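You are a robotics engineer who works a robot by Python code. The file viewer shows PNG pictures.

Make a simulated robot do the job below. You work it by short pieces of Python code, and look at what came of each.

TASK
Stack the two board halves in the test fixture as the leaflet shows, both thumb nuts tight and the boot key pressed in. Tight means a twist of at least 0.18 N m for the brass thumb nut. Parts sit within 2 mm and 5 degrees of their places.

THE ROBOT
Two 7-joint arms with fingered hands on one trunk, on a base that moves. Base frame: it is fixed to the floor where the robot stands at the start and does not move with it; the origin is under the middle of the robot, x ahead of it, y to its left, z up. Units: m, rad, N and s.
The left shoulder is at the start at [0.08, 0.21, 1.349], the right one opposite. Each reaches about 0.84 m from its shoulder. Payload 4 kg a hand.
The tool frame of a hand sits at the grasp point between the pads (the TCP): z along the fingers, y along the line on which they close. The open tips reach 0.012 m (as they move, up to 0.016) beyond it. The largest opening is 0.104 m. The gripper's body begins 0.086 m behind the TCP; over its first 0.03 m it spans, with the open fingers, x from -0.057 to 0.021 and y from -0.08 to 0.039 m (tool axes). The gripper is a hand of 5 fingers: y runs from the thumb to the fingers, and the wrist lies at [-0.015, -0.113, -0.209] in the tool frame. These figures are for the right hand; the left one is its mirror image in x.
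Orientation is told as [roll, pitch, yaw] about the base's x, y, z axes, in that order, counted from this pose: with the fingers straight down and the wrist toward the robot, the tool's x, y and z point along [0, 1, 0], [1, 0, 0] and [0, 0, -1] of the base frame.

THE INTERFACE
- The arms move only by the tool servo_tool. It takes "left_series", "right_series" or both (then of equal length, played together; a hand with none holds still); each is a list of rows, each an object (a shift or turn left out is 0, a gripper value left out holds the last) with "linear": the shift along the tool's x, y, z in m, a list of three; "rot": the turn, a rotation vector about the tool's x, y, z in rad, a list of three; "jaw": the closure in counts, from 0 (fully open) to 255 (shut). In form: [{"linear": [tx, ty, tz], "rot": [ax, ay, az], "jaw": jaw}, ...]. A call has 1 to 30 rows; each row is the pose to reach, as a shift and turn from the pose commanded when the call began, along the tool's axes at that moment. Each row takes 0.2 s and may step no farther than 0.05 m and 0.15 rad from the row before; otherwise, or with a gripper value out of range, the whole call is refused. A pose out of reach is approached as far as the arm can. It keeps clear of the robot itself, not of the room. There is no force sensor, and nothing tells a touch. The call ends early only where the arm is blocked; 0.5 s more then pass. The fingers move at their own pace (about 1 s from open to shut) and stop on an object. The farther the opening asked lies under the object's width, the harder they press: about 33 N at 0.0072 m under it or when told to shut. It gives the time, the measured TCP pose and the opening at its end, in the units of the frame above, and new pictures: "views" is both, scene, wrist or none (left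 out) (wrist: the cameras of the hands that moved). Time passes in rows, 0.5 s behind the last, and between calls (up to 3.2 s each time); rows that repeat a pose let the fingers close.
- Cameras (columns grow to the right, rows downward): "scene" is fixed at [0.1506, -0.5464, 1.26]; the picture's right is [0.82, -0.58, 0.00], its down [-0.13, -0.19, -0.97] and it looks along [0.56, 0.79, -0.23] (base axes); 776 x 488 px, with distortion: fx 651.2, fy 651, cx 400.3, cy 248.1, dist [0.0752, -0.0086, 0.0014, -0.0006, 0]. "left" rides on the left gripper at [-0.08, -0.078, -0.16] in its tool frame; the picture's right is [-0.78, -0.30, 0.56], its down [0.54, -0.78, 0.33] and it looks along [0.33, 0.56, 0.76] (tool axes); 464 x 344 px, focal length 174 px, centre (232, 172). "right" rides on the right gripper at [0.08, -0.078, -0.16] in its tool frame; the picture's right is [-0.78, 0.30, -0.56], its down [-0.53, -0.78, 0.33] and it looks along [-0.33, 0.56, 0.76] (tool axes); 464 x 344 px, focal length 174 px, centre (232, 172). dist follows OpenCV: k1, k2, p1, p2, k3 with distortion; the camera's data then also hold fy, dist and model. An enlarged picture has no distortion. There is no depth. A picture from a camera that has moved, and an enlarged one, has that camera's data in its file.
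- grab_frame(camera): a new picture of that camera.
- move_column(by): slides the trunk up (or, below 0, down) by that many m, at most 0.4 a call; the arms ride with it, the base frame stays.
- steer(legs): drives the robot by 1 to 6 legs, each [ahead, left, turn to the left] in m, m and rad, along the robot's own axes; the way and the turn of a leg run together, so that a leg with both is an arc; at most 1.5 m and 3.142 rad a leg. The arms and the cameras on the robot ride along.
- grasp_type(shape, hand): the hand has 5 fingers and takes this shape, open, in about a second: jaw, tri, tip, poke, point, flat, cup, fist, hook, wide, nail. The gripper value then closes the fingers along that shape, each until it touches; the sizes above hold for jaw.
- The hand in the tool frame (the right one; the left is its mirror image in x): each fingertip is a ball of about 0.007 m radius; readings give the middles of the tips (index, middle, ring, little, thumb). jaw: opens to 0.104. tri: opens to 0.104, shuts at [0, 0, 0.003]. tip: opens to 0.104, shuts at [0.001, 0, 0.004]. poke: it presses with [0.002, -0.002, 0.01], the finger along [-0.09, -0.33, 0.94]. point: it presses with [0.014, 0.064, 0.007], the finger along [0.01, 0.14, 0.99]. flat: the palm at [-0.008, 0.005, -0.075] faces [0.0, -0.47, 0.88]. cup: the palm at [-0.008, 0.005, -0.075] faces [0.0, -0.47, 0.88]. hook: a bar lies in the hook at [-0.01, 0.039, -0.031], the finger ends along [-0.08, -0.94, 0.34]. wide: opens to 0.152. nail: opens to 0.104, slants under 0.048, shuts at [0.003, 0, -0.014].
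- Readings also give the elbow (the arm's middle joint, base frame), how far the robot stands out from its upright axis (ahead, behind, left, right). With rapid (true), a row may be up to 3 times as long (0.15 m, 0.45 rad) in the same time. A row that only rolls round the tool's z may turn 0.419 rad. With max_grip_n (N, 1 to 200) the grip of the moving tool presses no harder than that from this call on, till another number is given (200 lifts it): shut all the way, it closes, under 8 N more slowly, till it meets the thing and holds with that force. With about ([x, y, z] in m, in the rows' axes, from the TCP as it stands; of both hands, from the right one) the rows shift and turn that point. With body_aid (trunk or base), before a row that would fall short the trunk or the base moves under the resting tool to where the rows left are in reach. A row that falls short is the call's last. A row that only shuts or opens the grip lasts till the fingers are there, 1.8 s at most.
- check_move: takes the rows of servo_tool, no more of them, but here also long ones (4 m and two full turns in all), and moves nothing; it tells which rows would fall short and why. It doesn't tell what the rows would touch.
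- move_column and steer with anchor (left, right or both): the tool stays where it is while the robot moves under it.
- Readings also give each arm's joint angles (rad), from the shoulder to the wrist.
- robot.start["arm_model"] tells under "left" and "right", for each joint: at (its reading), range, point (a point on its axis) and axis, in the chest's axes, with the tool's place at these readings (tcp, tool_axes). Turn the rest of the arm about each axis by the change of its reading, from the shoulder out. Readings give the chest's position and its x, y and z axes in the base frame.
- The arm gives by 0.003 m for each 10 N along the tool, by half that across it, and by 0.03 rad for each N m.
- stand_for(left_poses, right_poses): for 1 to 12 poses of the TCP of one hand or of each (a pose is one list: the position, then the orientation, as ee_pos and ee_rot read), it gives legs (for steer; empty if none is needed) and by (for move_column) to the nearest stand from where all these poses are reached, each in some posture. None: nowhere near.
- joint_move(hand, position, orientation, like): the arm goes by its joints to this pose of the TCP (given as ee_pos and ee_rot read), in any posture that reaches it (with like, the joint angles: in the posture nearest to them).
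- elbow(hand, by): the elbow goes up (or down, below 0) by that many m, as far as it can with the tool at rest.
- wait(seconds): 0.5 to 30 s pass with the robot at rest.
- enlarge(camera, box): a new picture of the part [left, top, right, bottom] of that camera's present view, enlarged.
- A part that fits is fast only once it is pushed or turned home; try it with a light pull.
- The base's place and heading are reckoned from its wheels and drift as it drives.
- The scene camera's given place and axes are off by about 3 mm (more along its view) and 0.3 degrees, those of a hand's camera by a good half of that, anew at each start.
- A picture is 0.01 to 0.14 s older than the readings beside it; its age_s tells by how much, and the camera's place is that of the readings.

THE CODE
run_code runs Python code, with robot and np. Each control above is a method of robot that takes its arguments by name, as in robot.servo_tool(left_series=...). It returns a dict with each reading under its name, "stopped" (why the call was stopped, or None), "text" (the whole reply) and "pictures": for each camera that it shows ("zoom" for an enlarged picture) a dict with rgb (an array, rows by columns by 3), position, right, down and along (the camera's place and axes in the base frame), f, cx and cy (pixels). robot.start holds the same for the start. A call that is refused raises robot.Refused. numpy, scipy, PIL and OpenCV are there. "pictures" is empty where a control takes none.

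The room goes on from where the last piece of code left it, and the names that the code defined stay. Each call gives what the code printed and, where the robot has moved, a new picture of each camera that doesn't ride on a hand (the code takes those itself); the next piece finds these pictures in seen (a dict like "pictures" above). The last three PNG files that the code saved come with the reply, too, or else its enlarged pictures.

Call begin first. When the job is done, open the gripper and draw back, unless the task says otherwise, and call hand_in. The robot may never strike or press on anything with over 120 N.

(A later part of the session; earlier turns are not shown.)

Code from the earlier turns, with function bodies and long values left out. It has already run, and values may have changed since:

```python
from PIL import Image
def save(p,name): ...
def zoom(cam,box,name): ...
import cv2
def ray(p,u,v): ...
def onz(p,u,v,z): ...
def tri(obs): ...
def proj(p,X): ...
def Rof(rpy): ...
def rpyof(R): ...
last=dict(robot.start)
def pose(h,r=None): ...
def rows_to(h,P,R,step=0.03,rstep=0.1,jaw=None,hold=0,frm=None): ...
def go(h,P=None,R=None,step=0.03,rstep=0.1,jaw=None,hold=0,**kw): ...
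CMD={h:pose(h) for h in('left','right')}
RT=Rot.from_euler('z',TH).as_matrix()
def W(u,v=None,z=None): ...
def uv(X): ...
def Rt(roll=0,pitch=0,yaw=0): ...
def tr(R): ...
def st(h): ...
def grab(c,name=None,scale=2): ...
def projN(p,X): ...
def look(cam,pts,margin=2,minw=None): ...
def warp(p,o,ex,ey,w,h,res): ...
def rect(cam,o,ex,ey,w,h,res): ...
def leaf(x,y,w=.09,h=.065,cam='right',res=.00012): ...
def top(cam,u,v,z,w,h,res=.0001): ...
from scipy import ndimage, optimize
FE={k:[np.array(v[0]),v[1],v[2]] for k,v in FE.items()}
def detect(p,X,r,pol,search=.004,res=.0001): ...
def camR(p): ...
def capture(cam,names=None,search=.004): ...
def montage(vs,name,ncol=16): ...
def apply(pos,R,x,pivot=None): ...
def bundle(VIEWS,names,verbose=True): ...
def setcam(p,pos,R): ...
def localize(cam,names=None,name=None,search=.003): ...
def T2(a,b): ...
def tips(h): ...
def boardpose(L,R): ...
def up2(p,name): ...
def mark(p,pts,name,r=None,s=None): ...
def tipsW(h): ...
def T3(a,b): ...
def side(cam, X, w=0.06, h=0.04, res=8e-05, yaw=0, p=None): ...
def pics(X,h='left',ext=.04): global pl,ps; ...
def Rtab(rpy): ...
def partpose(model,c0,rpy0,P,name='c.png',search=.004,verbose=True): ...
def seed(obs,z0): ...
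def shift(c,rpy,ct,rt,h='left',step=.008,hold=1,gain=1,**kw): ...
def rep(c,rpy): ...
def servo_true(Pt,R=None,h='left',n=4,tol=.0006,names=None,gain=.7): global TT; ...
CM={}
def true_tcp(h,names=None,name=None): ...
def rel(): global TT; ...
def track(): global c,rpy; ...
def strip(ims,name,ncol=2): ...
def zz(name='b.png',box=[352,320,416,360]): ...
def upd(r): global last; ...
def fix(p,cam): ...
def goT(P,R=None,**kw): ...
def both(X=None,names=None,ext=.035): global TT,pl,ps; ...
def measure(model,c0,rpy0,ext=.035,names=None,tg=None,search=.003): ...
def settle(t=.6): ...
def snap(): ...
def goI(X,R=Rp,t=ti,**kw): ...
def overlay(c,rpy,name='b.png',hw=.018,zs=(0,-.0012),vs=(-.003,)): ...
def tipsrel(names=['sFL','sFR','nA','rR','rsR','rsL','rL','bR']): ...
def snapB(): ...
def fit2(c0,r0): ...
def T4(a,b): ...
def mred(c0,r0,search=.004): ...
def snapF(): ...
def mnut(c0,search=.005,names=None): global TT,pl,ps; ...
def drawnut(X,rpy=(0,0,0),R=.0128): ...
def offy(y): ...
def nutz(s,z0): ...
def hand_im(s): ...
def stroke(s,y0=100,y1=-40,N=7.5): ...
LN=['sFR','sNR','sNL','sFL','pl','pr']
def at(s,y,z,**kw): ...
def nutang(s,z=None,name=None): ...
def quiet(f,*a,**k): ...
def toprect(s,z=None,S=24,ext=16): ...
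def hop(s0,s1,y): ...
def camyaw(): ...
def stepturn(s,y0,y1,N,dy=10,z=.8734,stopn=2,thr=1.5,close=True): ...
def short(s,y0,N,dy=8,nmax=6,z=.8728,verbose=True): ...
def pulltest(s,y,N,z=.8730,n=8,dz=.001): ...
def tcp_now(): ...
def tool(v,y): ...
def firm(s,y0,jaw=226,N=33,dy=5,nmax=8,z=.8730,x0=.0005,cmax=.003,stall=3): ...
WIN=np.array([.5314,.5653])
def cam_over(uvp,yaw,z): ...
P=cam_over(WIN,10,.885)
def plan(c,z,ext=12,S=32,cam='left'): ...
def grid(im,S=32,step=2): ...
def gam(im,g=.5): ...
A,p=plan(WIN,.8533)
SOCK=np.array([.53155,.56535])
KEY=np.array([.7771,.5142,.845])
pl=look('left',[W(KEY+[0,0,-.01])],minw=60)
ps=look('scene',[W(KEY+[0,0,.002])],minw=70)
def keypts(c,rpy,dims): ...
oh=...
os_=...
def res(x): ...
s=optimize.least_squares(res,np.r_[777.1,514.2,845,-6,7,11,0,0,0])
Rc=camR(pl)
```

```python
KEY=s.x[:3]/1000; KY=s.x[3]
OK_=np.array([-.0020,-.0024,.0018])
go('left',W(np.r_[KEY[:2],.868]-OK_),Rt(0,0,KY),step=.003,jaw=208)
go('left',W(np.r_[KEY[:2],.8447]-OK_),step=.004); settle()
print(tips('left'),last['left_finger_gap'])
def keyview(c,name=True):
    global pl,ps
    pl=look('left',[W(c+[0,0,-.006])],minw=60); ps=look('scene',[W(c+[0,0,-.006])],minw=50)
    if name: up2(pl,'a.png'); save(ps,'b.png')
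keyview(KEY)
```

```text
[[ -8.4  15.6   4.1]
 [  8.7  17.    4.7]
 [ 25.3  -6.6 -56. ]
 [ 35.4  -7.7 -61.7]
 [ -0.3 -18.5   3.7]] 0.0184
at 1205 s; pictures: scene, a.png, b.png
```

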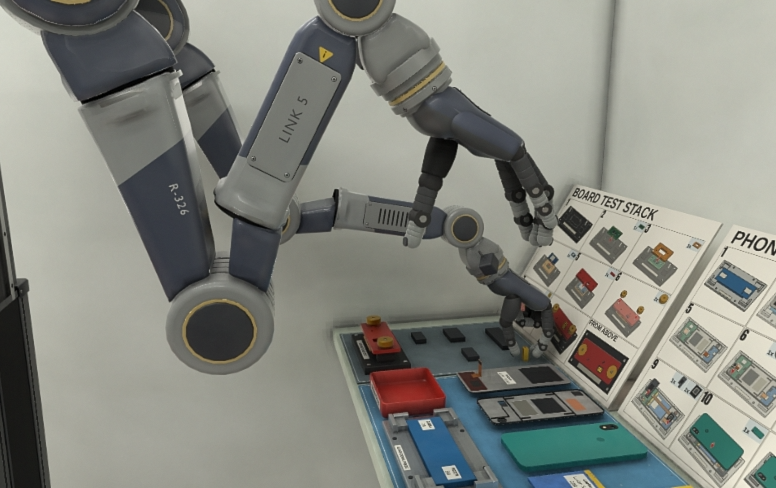

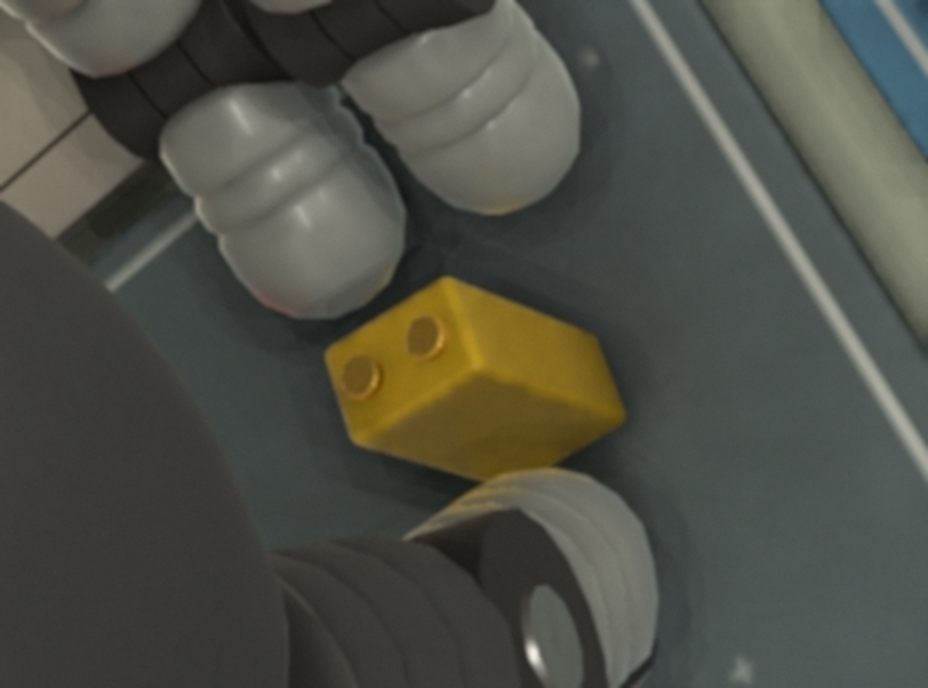

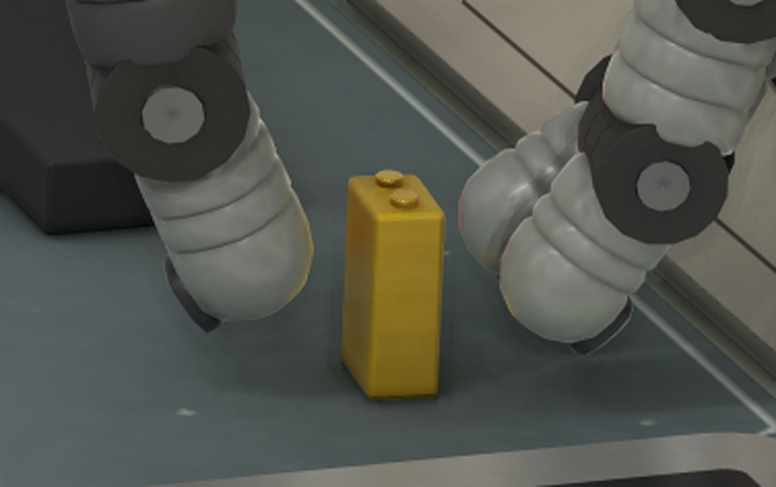

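```python
def intool(p,px,zt):
    Rc=camR(p); d=np.array([(px[0]-p['cx'])/p['f'],(px[1]-p['cy'])/p['f'],1.]); d=CM['left'][1]@d; o=CM['left'][0]
    return o+d*(zt-o[2])/d[2]
for zt in(-.002,-.001,0):
    print(zt,[(intool(pl,np.array(q)/2,zt)*1000).round(2) for q in((362,377),(426,336))])
# finger ball centres as seen
for q in((318,232),(487,130)): print((intool(pl,np.array(q)/2,.004)*1000).round(1))
print(uv(pose('left')[0]))
```

```text
-0.002 [array([ 3.67, -0.4 , -2.  ]), array([-2.27, -0.25, -2.  ])]
-0.001 [array([ 4.21,  0.09, -1.  ]), array([-1.78,  0.24, -1.  ])]
0 [array([4.74, 0.58, 0.  ]), array([-1.28,  0.73,  0.  ])]
[ 6.5 15.   4. ]
[-9.8 14.7  4. ]
[0.7765 0.5133 0.8435]
at 1205 s; pictures: none, as the robot has not moved
```

```python
oh={'dL':(362,377),'dR':(426,336),'TFL':(323,352),'TFR':(446,274),'TNR':(481,368),'TNL':(353,443),'BNR':(628,415),'BFR':(596,335)}
os_={'dL':(389,177),'dR':(404,199),'TNL':(348,178),'TFL':(420,174),'TFR':(446,213),'TNR':(373,218),'BNL':(341,360),'BNR':(368,398),'BFR':(439,395)}
s=optimize.least_squares(res,np.r_[777.1,514.2,845,-6,7,11,0,0,0]); print(s.x.round(2),np.abs(s.fun).max())
sh=s.x[6:9]/1000; K0=s.x[:3]/1000
print('tcp',(uv(np.array(pl['position'])-camR(pl)@CM['left'][1].T@CM['left'][0])*1000+s.x[6:9]).round(2))
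for nm,h,sc_ in(('mid',(311,223),(520,213)),('idx',(485,117),(563,280))):
    f=optimize.least_squares(lambda X:np.r_[projN(pl,W(X/1000-sh))*2-h,(projN(ps,W(X/1000))-sc_)*1.5],K0*1000)
    print(nm,tool(f.x/1000-K0,KY)*1000,np.abs(f.fun).max())
Ia=cv2.resize(pl['rgb'],None,fx=2,fy=2,interpolation=cv2.INTER_CUBIC); Ib=ps['rgb'].copy()
for c in((311,223),(485,117)): cv2.circle(Ia,c,97,(255,0,255),1)
for c in((520,213),(563,280),(250,256)): cv2.circle(Ib,c,62,(255,0,255),1)
Image.fromarray(Ia).save('a.png'); Image.fromarray(Ib).save('b.png')
```

```text
[776.53 512.74 844.94  -7.73   7.72  11.56   0.76  -2.45  -0.41] 2.5647992537798814
tcp [776.72 511.99 843.74]
mid [ 6.1251 16.0404 -5.1566] 2.42318634665898
idx [-10.3116  16.2645  -6.3278] 3.7579376957175157
at 1205 s; pictures: a.png, b.png
```

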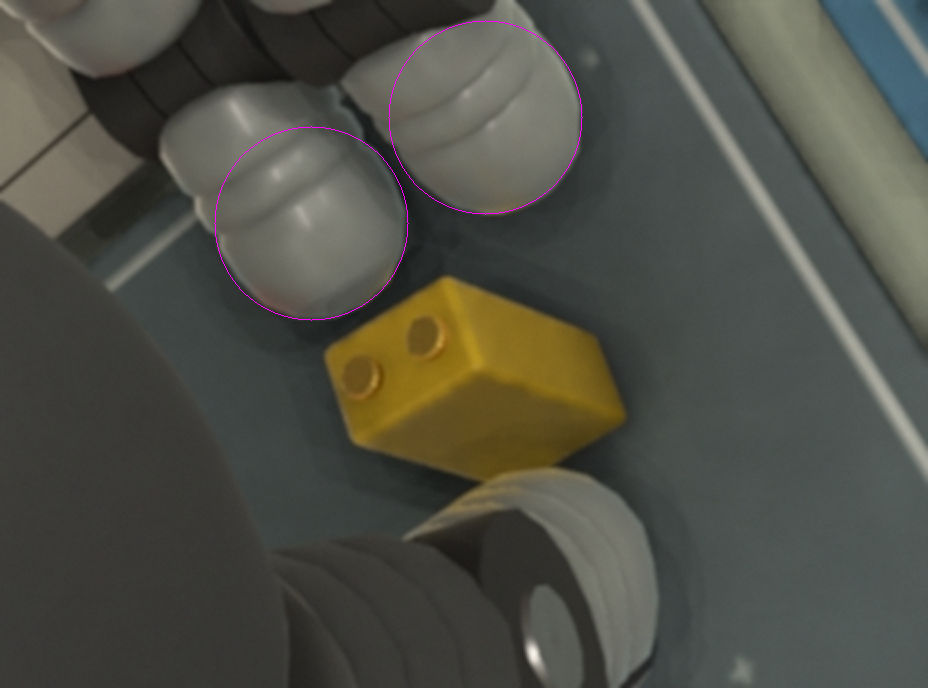

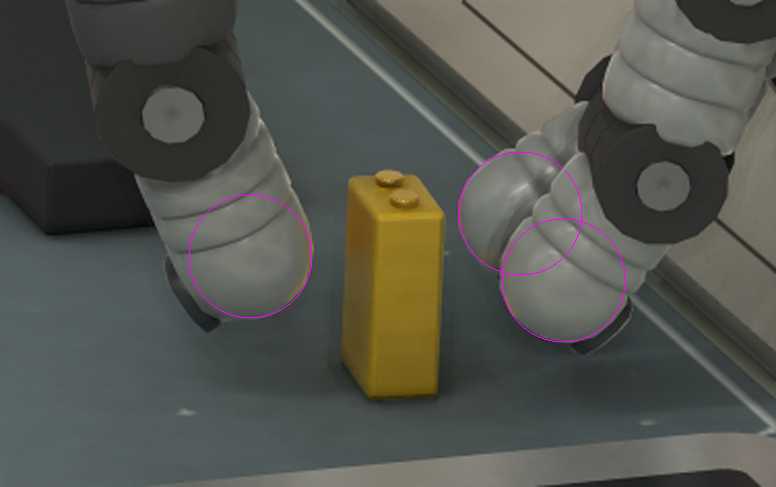

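```python
c=uv(CMD['left'][0]); ex=np.array([-np.sin(np.radians(KY)),np.cos(np.radians(KY)),0])
go('left',W(c+ex*.0018+[0,0,.0016]),step=.001); settle()
keyview(K0,False); a0=pl['rgb']; b0=ps['rgb']
go('left',jaw=255,max_grip_n=5); settle()
print(tips('left'),last['left_finger_gap'])
keyview(K0); strip([cv2.resize(a0,(657,487)),b0],'c.png',2) if b0.shape[0]==487 else strip([cv2.resize(a0,(657,b0.shape[0])),b0],'c.png',2)
```

```text
[[ -8.1   1.1   3.4]
 [  8.4   6.9   4.8]
 [ 24.4  -6.3 -60.7]
 [ 36.   -7.2 -67.1]
 [ -0.7  -9.2   3. ]] 0.0
at 1208 s; pictures: scene, a.png, b.png, c.png
```

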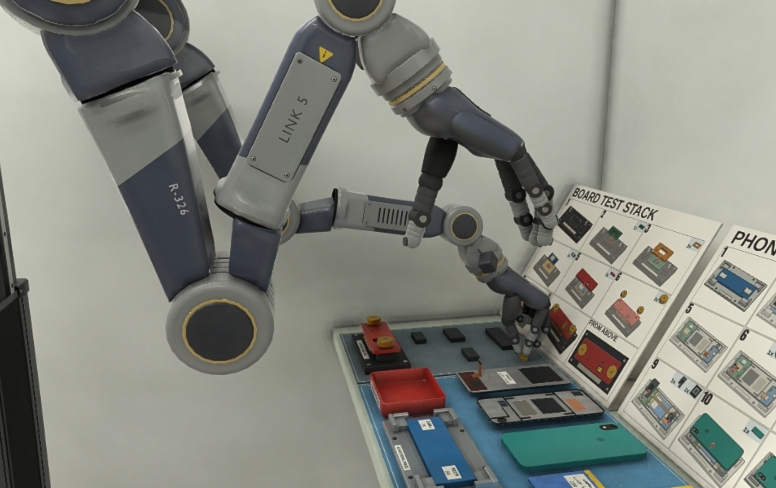

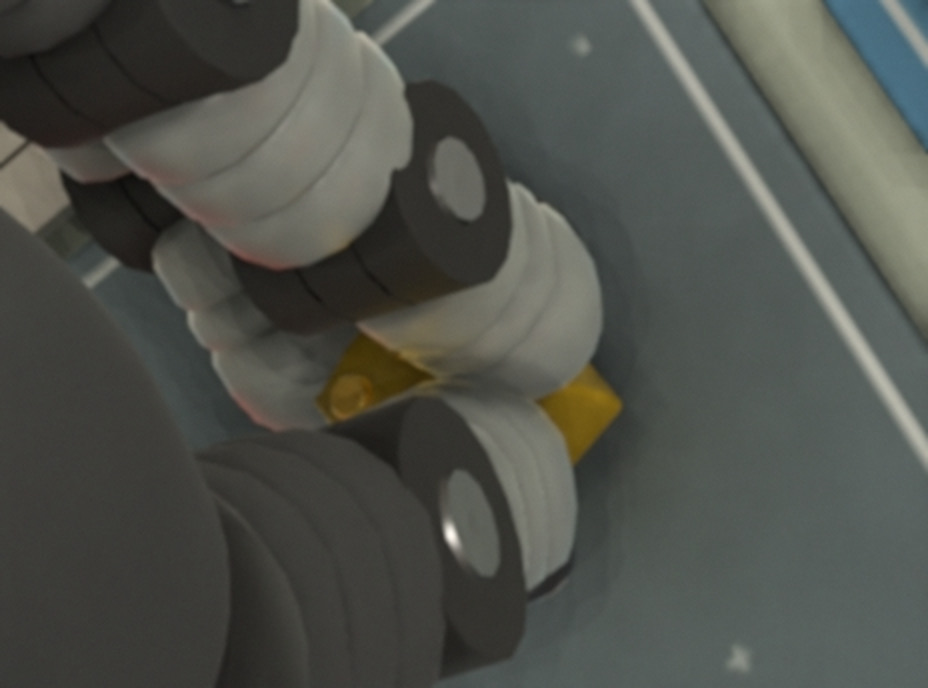

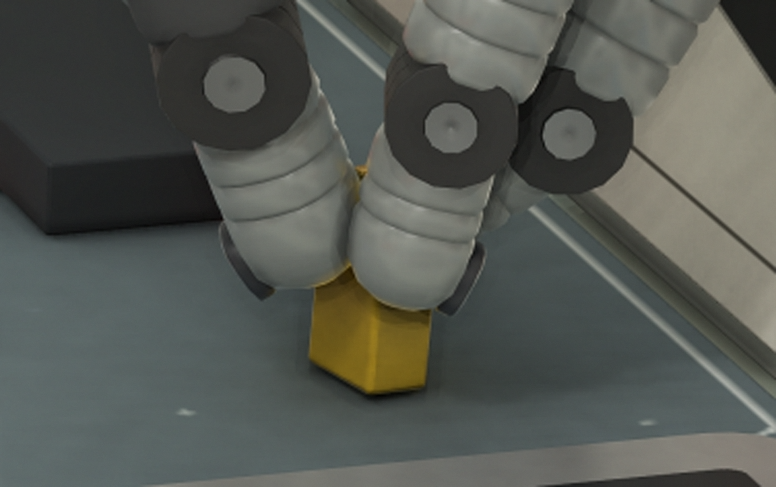

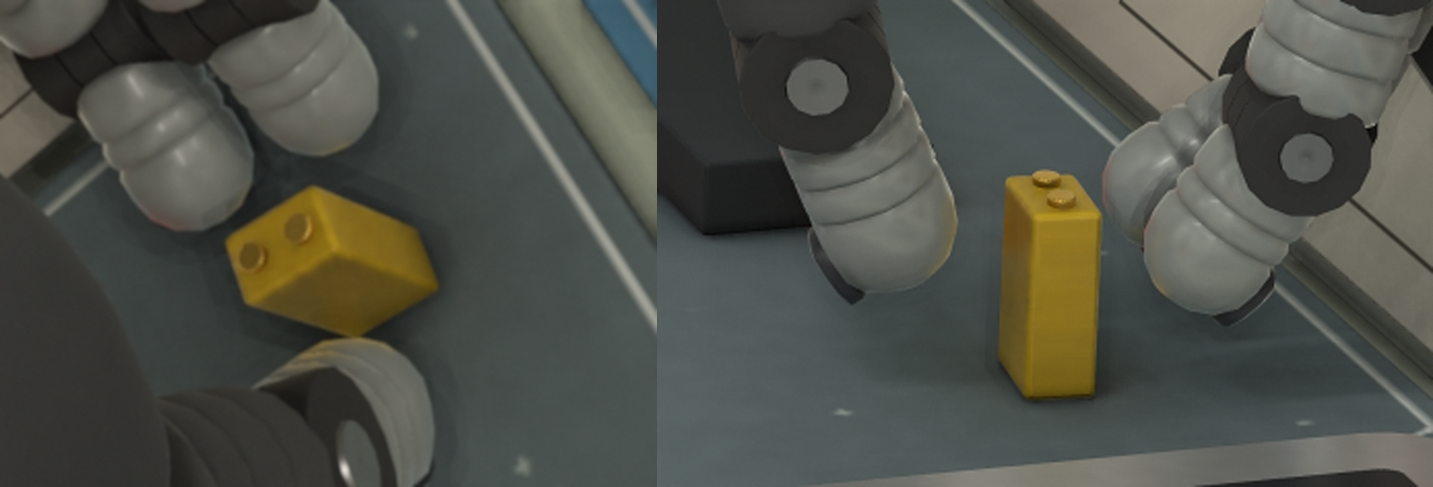

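```python
c=uv(CMD['left'][0])
go('left',W(c+[0,0,.004]),step=.002); settle(); keyview(K0,False); b1=ps['rgb']
go('left',W(c+[0,0,.012]),step=.004); settle()
print(tips('left'),last['left_finger_gap'])
keyview(K0+[0,0,.006]); Image.fromarray(b1).save('c.png')
```

```text
[[ -8.1   1.1   3.4]
 [  8.6   7.4   4.6]
 [ 24.4  -6.3 -60.7]
 [ 36.   -7.2 -67.1]
 [ -0.7  -9.2   3. ]] 0.0
at 1211 s; pictures: scene, a.png, b.png, c.png
```

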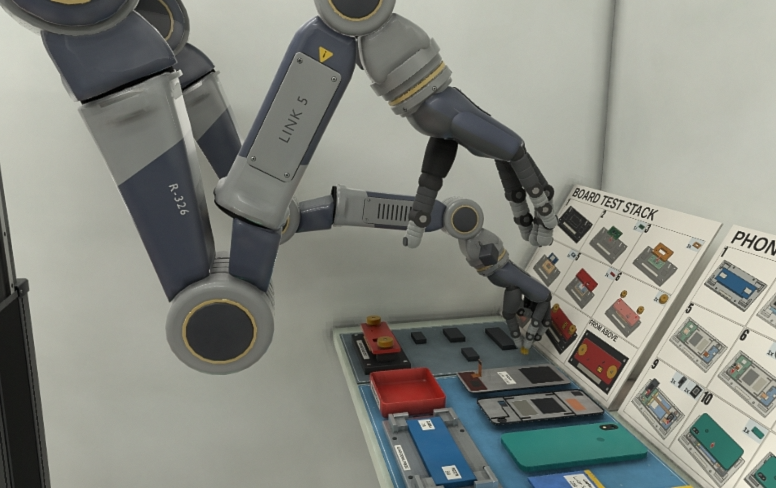

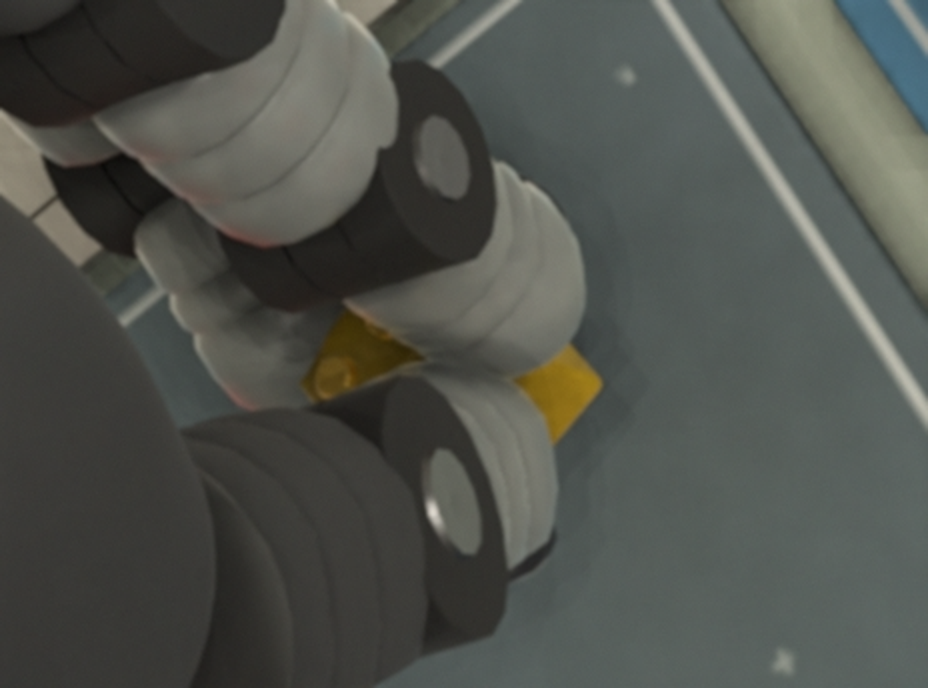

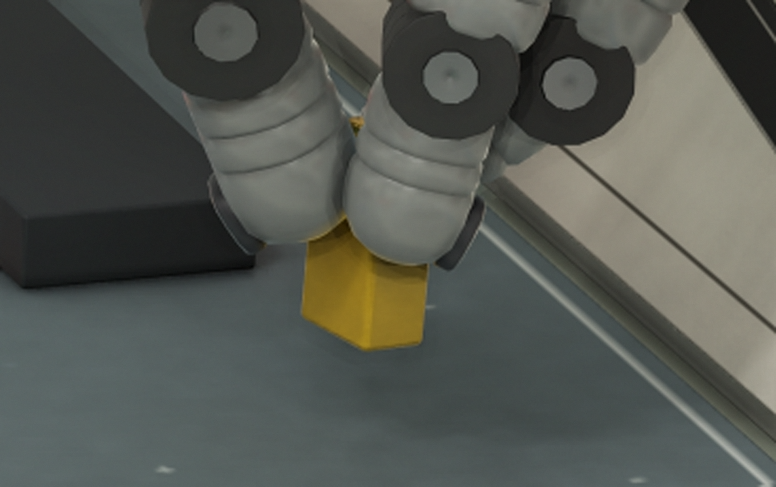

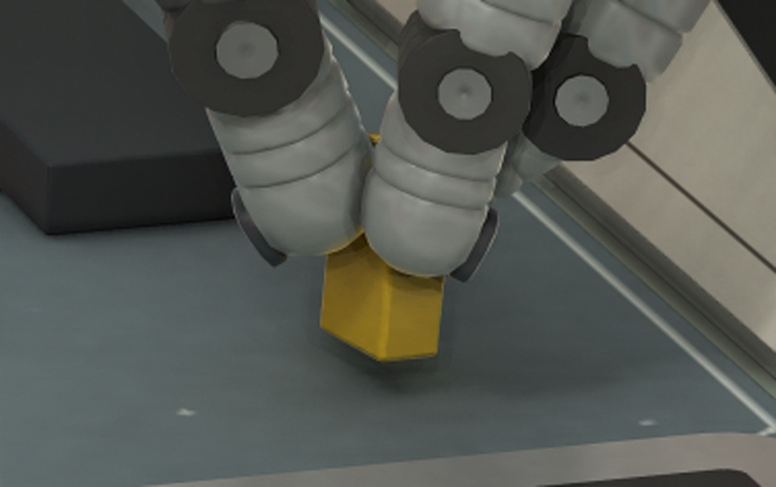

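```python
c=uv(CMD['left'][0])
go('left',W([c[0]-.005,c[1],.90]),step=.008)
go('left',W([.69,.60,.91]),Rt(0,0,0),step=.012,rstep=.05); settle()
print(tips('left')[[0,1,4]].ravel())
p=fix(grab('left'),'left'); up2(p,'a.png')
z=look('left',[W([.82,.52,.825]),W([.82,.65,.825]),W([.865,.52,.91]),W([.865,.65,.91])]); up2(z,'b.png')
```

```text
[-8.1  1.1  3.4  8.6  7.4  4.6 -0.7 -9.2  3. ]
at 1215 s; pictures: scene, a.png, b.png
```

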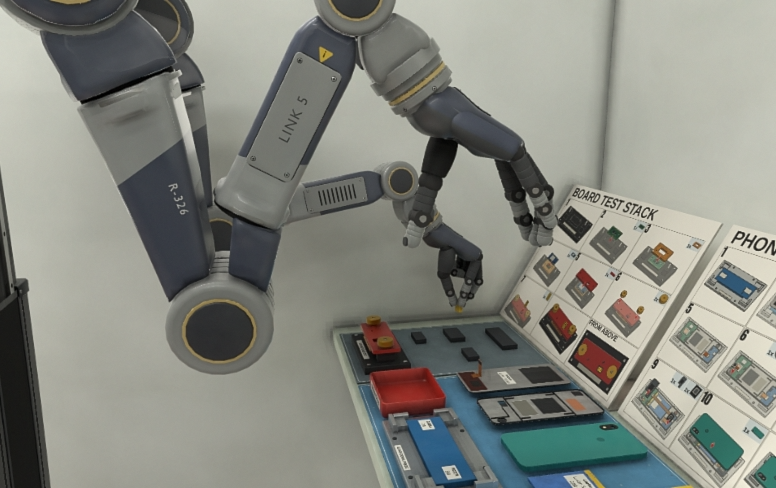

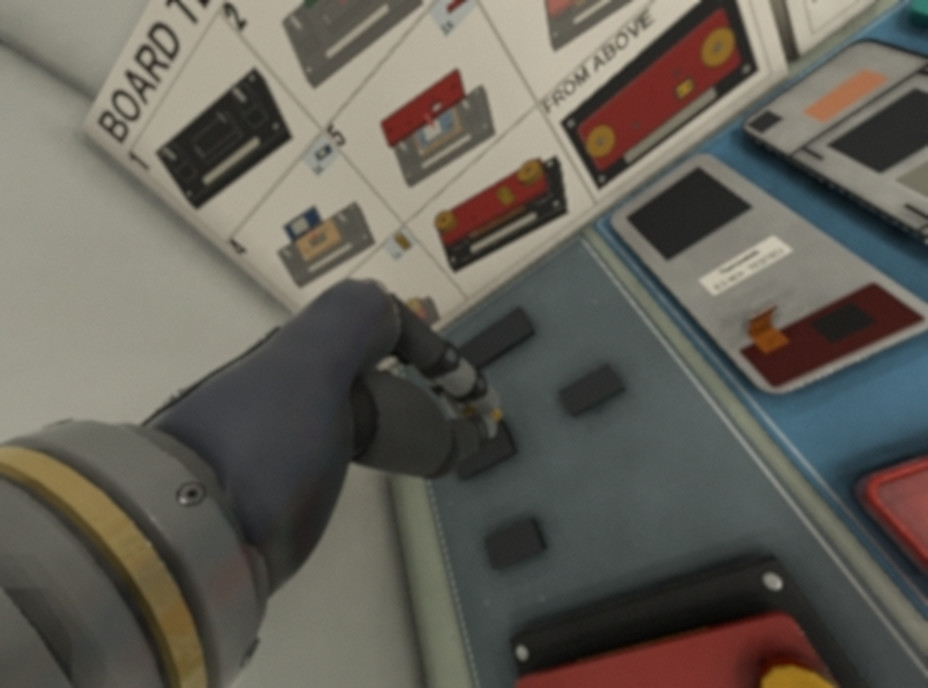

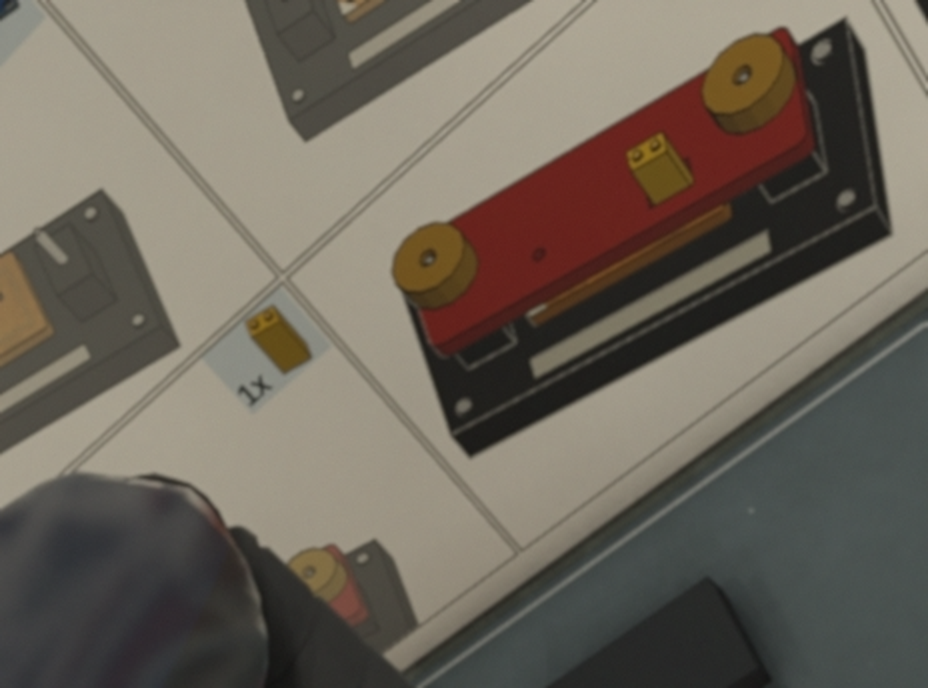

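```python
z=robot.enlarge(camera='left',box=[208,70,292,140])['pictures']['zoom']
Image.fromarray(cv2.resize(z['rgb'],None,fx=3,fy=3,interpolation=cv2.INTER_CUBIC)).save('a.png'); print(z['rgb'].shape)
for k in('sFR','sNR','sNL','sFL','pl','pr'): print(k,FE[k][0]*1000)
```

```text
(344, 464, 3)
sFR [571.2798 519.2021 837.8169]
sNR [511.2303 519.3627 837.9177]
sNL [511.6419 655.3267 837.8021]
sFL [571.6786 655.2143 837.6982]
pl [533.0251 609.7713 859.9135]
pr [546.8291 565.7099 860.1366]
at 1215 s; pictures: a.png
```

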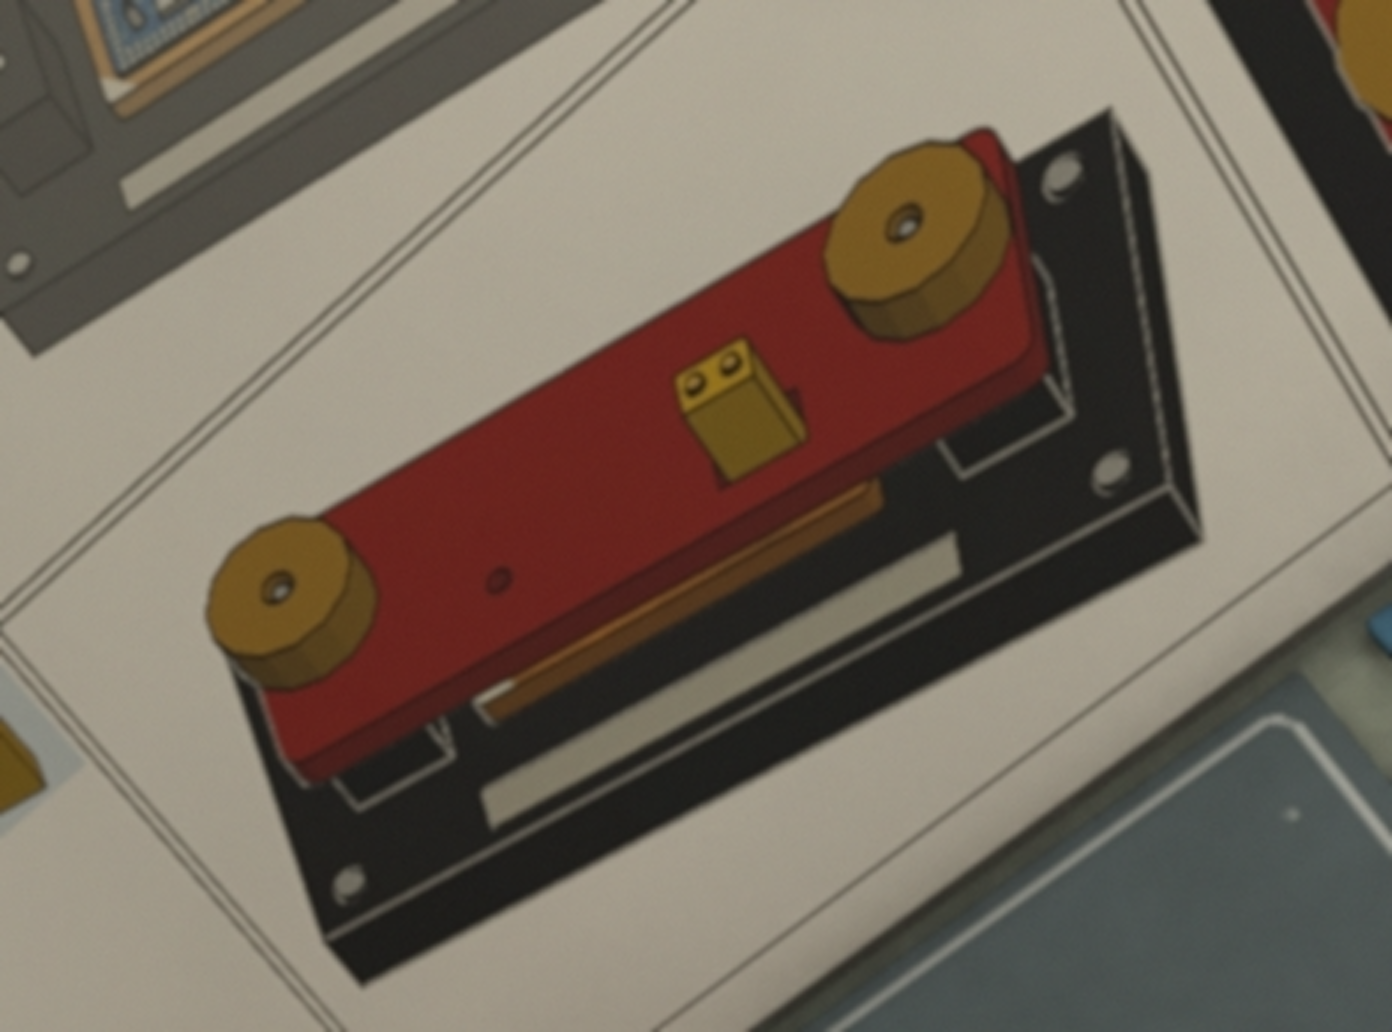

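```python
def lres(x):
    P=np.r_[x[:11],1].reshape(3,4); a,b,zb,zk=x[11:]
    pts=[((30,-68,.5),(1061,174)),((-30,-68,.5),(1110,469)),((-30,68,.5),(349,882)),((0,-54,35.2),(903,222)),((0,54,35.2),(278,588)),((-8.9,23,22.7),(498,580)),
     ((-a,b,0),(328,940)),((-a,-b,0),(1170,485)),((a,-b,0),(1112,108)),((-a,b,zb),(362,986)),((-a,-b,zb),(1201,540)),((a,-b,zb),(1150,182)),
     ((-10,-19,zk),(694,383)),((-10,-25,zk),(730,362))]
    r=[]
    for X,q in pts:
        h=P@np.r_[X,1]; r+=list(h[:2]/h[2]-q)
    return np.array(r)
x0=np.r_[-1,-5.6,-3,700,-5,3,-4,540,0,0,0,38,75,-12,38]
f=optimize.least_squares(lres,x0,x_scale=np.r_[[1]*3,100,[1]*3,100,[1e-3]*3,[5]*4]); print(f.x[11:].round(2),'dots top z',837.3+f.x[14],f.fun.round(1))
go('left',W([.60,.565,.91]),Rt(0,0,-30),step=.012,rstep=.05)
go('left',W([.5335,.566,.897]),step=.010); settle()
print(tips('left')[[0,1,4]].ravel(),last['stands out'])
TT=true_tcp('left',LN); print(uv(TT[0])*1000,tr(TT[1]))
keyview(np.array([.532,.565,.888]))
```

```text
[ 37.73  76.02 -14.35  37.83] dots top z 875.1314441169739 [ 1.7  3.8  0.9  2.1  2.8  2.   0.9 -1.1 -0.1  0.8 -0.7  0.2 -4.4 -3.4 -3.  -3.1 -1.8  0.5  1.8  0.7  1.7  2.1 -0.4 -4.   0.5 -0.3  0.1 -0.1]
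[-8.7  2.4  3.9  8.6  7.4  4.6 -0.7 -9.2  3. ] [0.486, 0.27, 0.357, 0.287]
left loc n 3 shift uvz mm [ 1.95 -0.22  0.18] rot mrad [-0.4 -0.3 -0.1] med err 0.05 {}
[532.2098 564.5094 898.6184] [  0.1175   0.0047 -29.9535]
at 1220 s; pictures: scene, a.png, b.png
```

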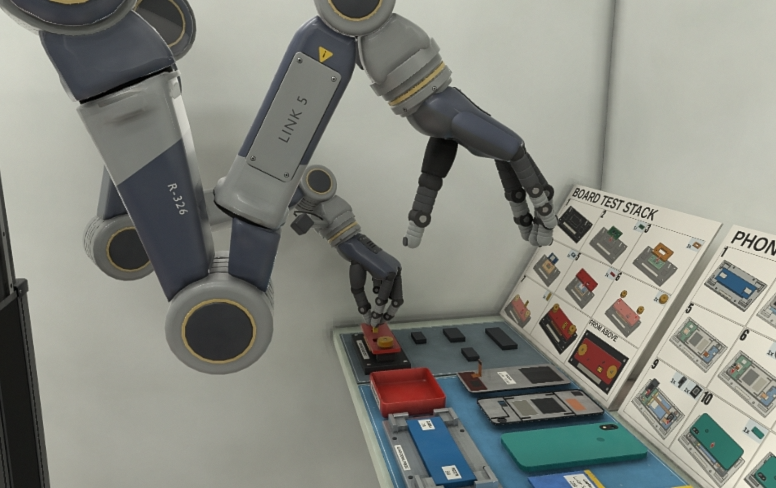

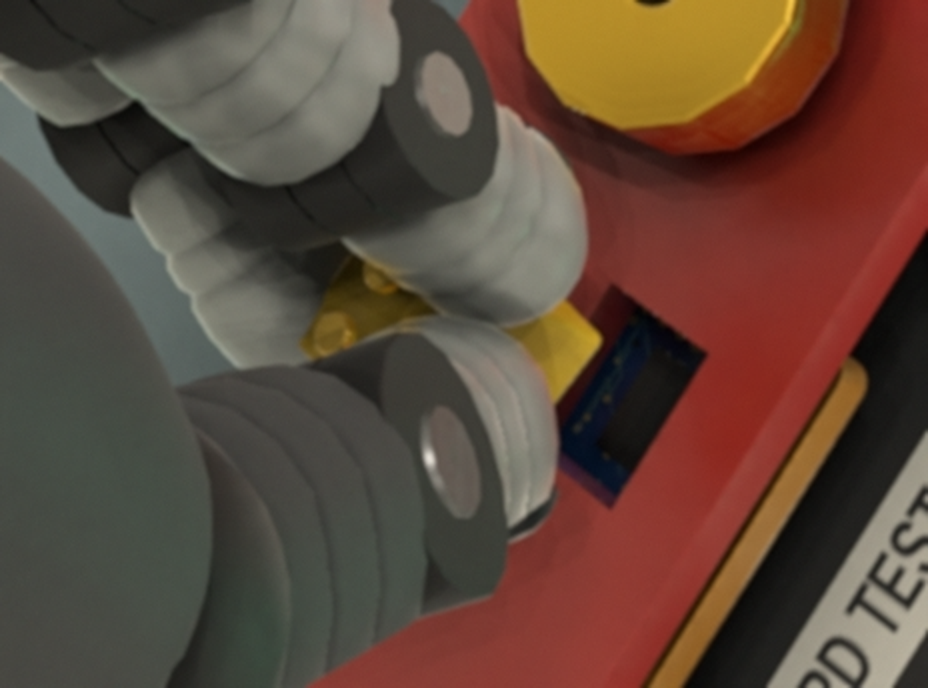

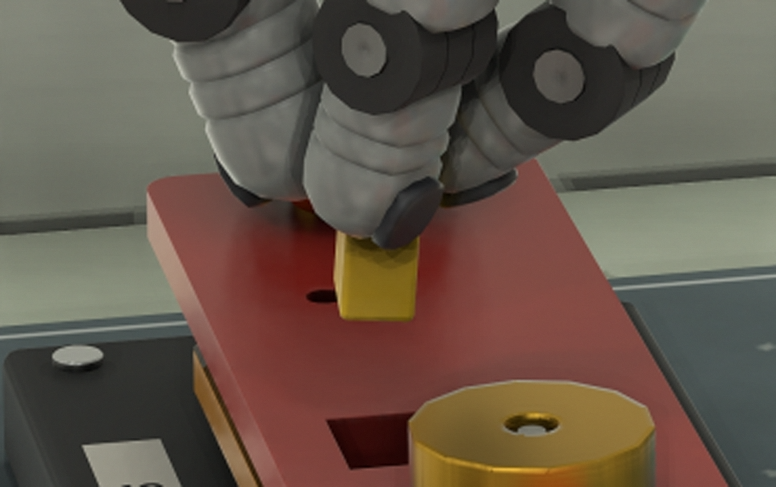

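```python
KD=(.0076,.0115,.0216)
def keyfit(oh,os_,lh=(),ls=(),x0=None,draw=True,prior=8):
    def dl(p,K,a,b,q,sc):
        A=projN(p,W(K[a]))*sc;B=projN(p,W(K[b]))*sc; n=B-A; n=np.array([-n[1],n[0]])/np.linalg.norm(n); return (np.array(q)-A)@n
    def r(x):
        K=keypts(x[:3]/1000,x[3:],KD)
        o=[(projN(pl,W(K[k]))*2-np.array(v))/2.5 for k,v in oh.items()]+[(projN(ps,W(K[k]))-np.array(v))/1.5 for k,v in os_.items()]
        o+=[[dl(pl,K,a,b,q,2)/2.5] for a,b,q in lh]+[[dl(ps,K,a,b,q,1)/1.5] for a,b,q in ls]
        return np.r_[np.concatenate([np.ravel(q) for q in o]),x[3:]/prior]
    f=optimize.least_squares(r,x0); x=f.x
    K=keypts(x[:3]/1000,x[3:],KD); B=(K['BFL']+K['BNR'])/2
    print('key top',x[:3].round(2),'rpy',x[3:].round(1),'bottom',(B*1000).round(2),'res',np.abs(f.fun).max().round(1))
    if draw: drawkey(x)
    return x,B
def drawkey(x):
    K=keypts(x[:3]/1000,x[3:],KD)
    E=[(a+i,a+j) for a in'TB' for i,j in(('FL','FR'),('FR','NR'),('NR','NL'),('NL','FL'))]+[('T'+i,'B'+i) for i in('FL','FR','NR','NL')]
    for p,name,sc in((pl,'a.png',2),(ps,'b.png',1)):
        im=cv2.resize(p['rgb'],None,fx=sc,fy=sc,interpolation=cv2.INTER_CUBIC).copy()
        for a,b in E:
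            for t in np.linspace(0,1,14):
                q=projN(p,W(K[a]*t+K[b]*(1-t)))*sc-.5; cv2.circle(im,tuple((q*16).astype(int)),14,(255,0,255),-1,cv2.LINE_AA,4)
        for k in('dL','dR'):
            q=projN(p,W(K[k]))*sc-.5; cv2.circle(im,tuple((q*16).astype(int)),40,(0,255,255),1,cv2.LINE_AA,4)
        Image.fromarray(im).save(name)
xk,B=keyfit({'dL':(334,328),'dR':(380,271),'TFL':(298,345),'BNR':(603,340)},{'BNR':(341,321),'BFR':(417,319),'BNL':(333,287)},
  lh=[('BNR','BFR',(566,298)),('BNR','BNL',(557,402)),('TFL','TFR',(350,264))],ls=[('TNR','BNR',(345,242)),('TFR','BFR',(420,242)),('TNL','BNL',(335,234))],x0=np.r_[532,567,898,0,0,0.])
```

```text
key top [531.8  564.59 897.35] rpy [-0.9  4.1 -4.7] bottom [530.21 564.37 875.81] res 4.3
at 1220 s; pictures: a.png, b.png
```

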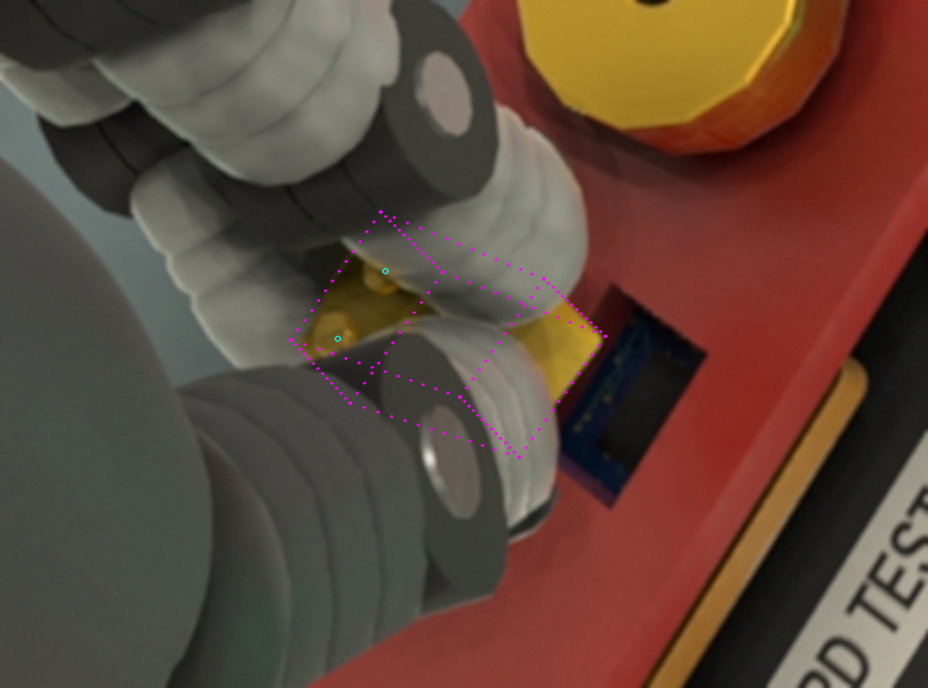

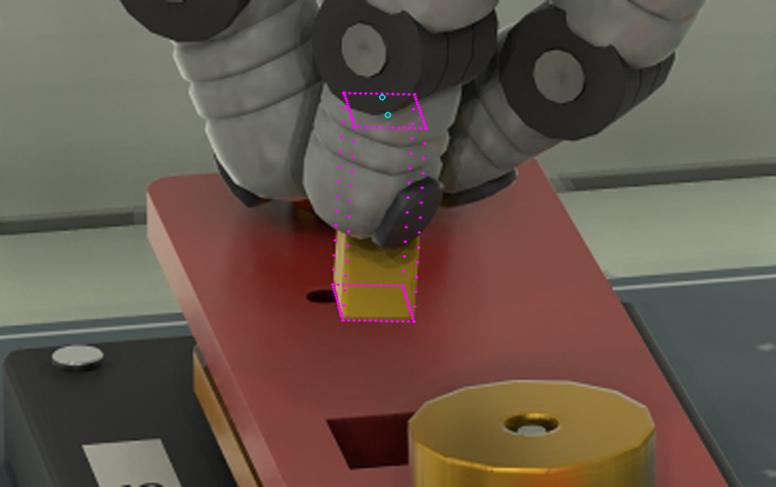

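```python
def keymove(xk,B,Bt,rpy_t=(0,0,0),**kw):
    dR=Rtab(rpy_t)@Rtab(xk[3:]).T
    Pc=uv(CMD['left'][0]); Pt=uv(TT[0])
    Pn=np.array(Bt)+dR@(Pt-B)
    Rn=RT@dR@RT.T@CMD['left'][1]
    print('hand ->',((Pn+Pc-Pt)*1000).round(2),tr(Rn).round(2))
    return go('left',W(Pn+Pc-Pt),Rn,**kw)
xk2=xk.copy(); xk2[3:]=[-.9,3.6,-5.5]
keymove(xk2,B,np.r_[SOCK,.872],step=.002,rstep=.03); settle()
go('left',W(uv(CMD['left'][0])-[0,0,.008]),step=.003); settle()
print(tips('left')[[0,1,4]].ravel())
TT=true_tcp('left',LN); print(uv(TT[0])*1000,tr(TT[1]))
keyview(np.r_[SOCK,.876]); drawkey(np.r_[SOCK*1000,885.6,0,0,0])
```

```text
hand -> [533.38 566.81 893.28] [  2.31  -2.9  -24.59]
[-8.7  2.4  3.9  8.6  7.4  4.6 -0.7 -9.2  3. ]
left loc n 3 shift uvz mm [2.38 0.01 1.08] rot mrad [ 0.4 -0.1 -1.2] med err 0.04 {'pl': 0.23}
[532.1295 565.6866 886.5208] [  2.2551  -2.8036 -24.7026]
at 1223 s; pictures: scene, a.png, b.png
```

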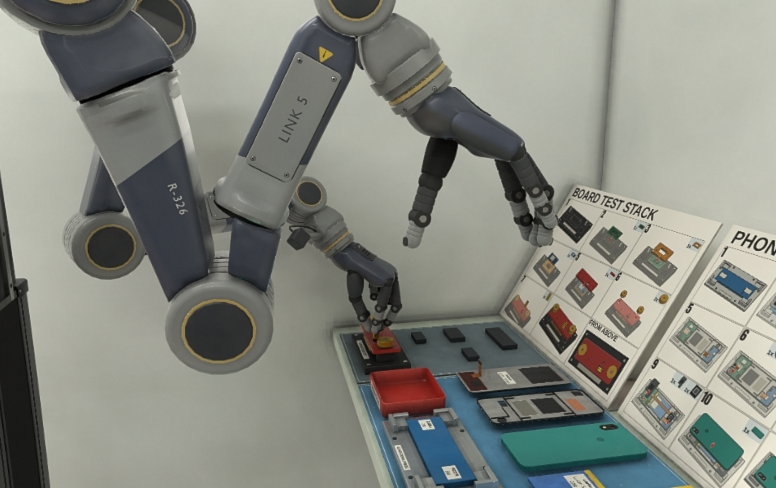

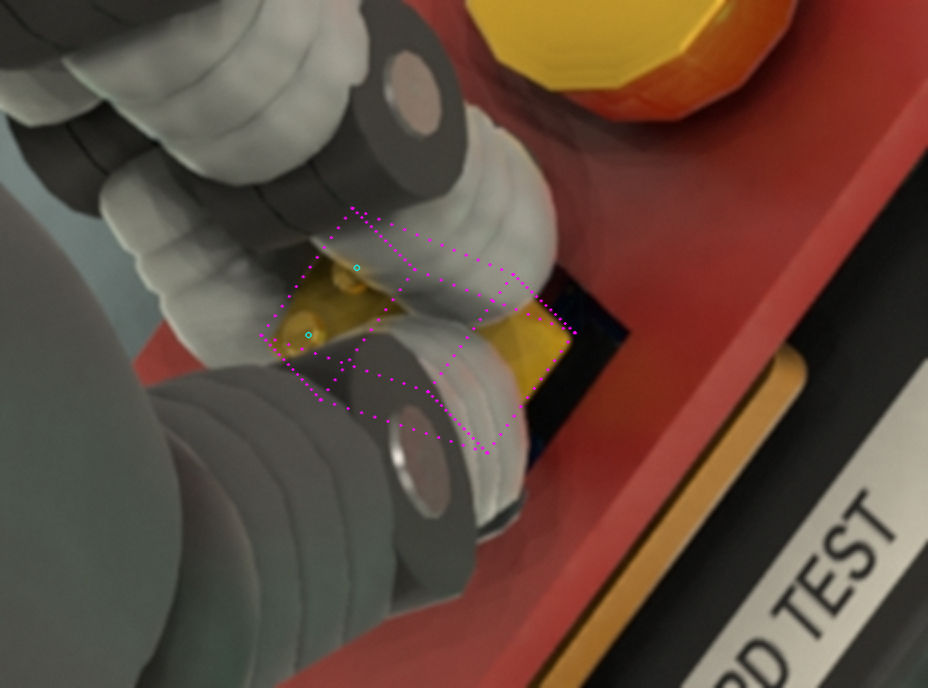

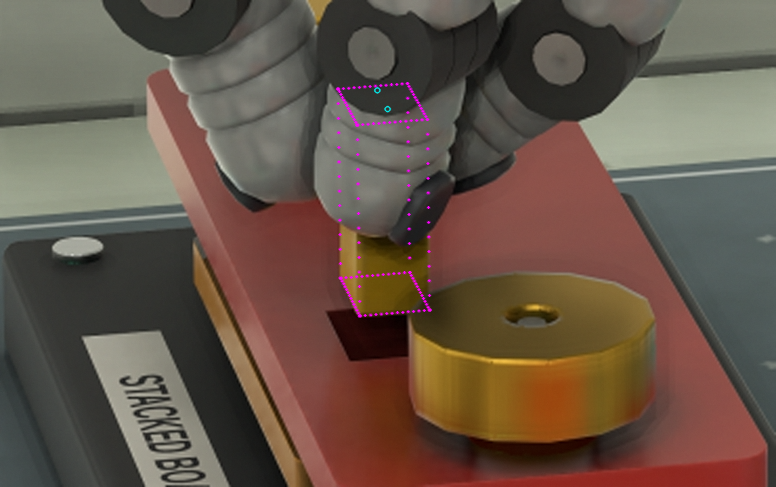

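```python
c=uv(CMD['left'][0])+[0,-.0003,0]
go('left',W(c-[0,0,.005]),step=.0015); settle(); keyview(np.r_[SOCK,.873],False); Image.fromarray(ps['rgb']).save('c.png')
go('left',W(c-[0,0,.009]),step=.0015); settle()
print(tips('left')[[0,1,4]].ravel())
TT=true_tcp('left',LN); print(uv(TT[0])*1000,tr(TT[1]))
keyview(np.r_[SOCK,.873]); drawkey(np.r_[SOCK*1000,876.6,0,0,0])
```

```text
[-8.7  2.4  3.9  8.6  7.4  4.6 -0.7 -9.2  3. ]
left loc n 2 shift uvz mm [2.19 0.48 0.67] rot mrad [ 0.1 -0.5 -0.4] med err 0.01 {}
[532.2345 565.0282 878.1468] [  2.2734  -2.8248 -24.7128]
at 1226 s; pictures: scene, c.png, a.png, b.png
```

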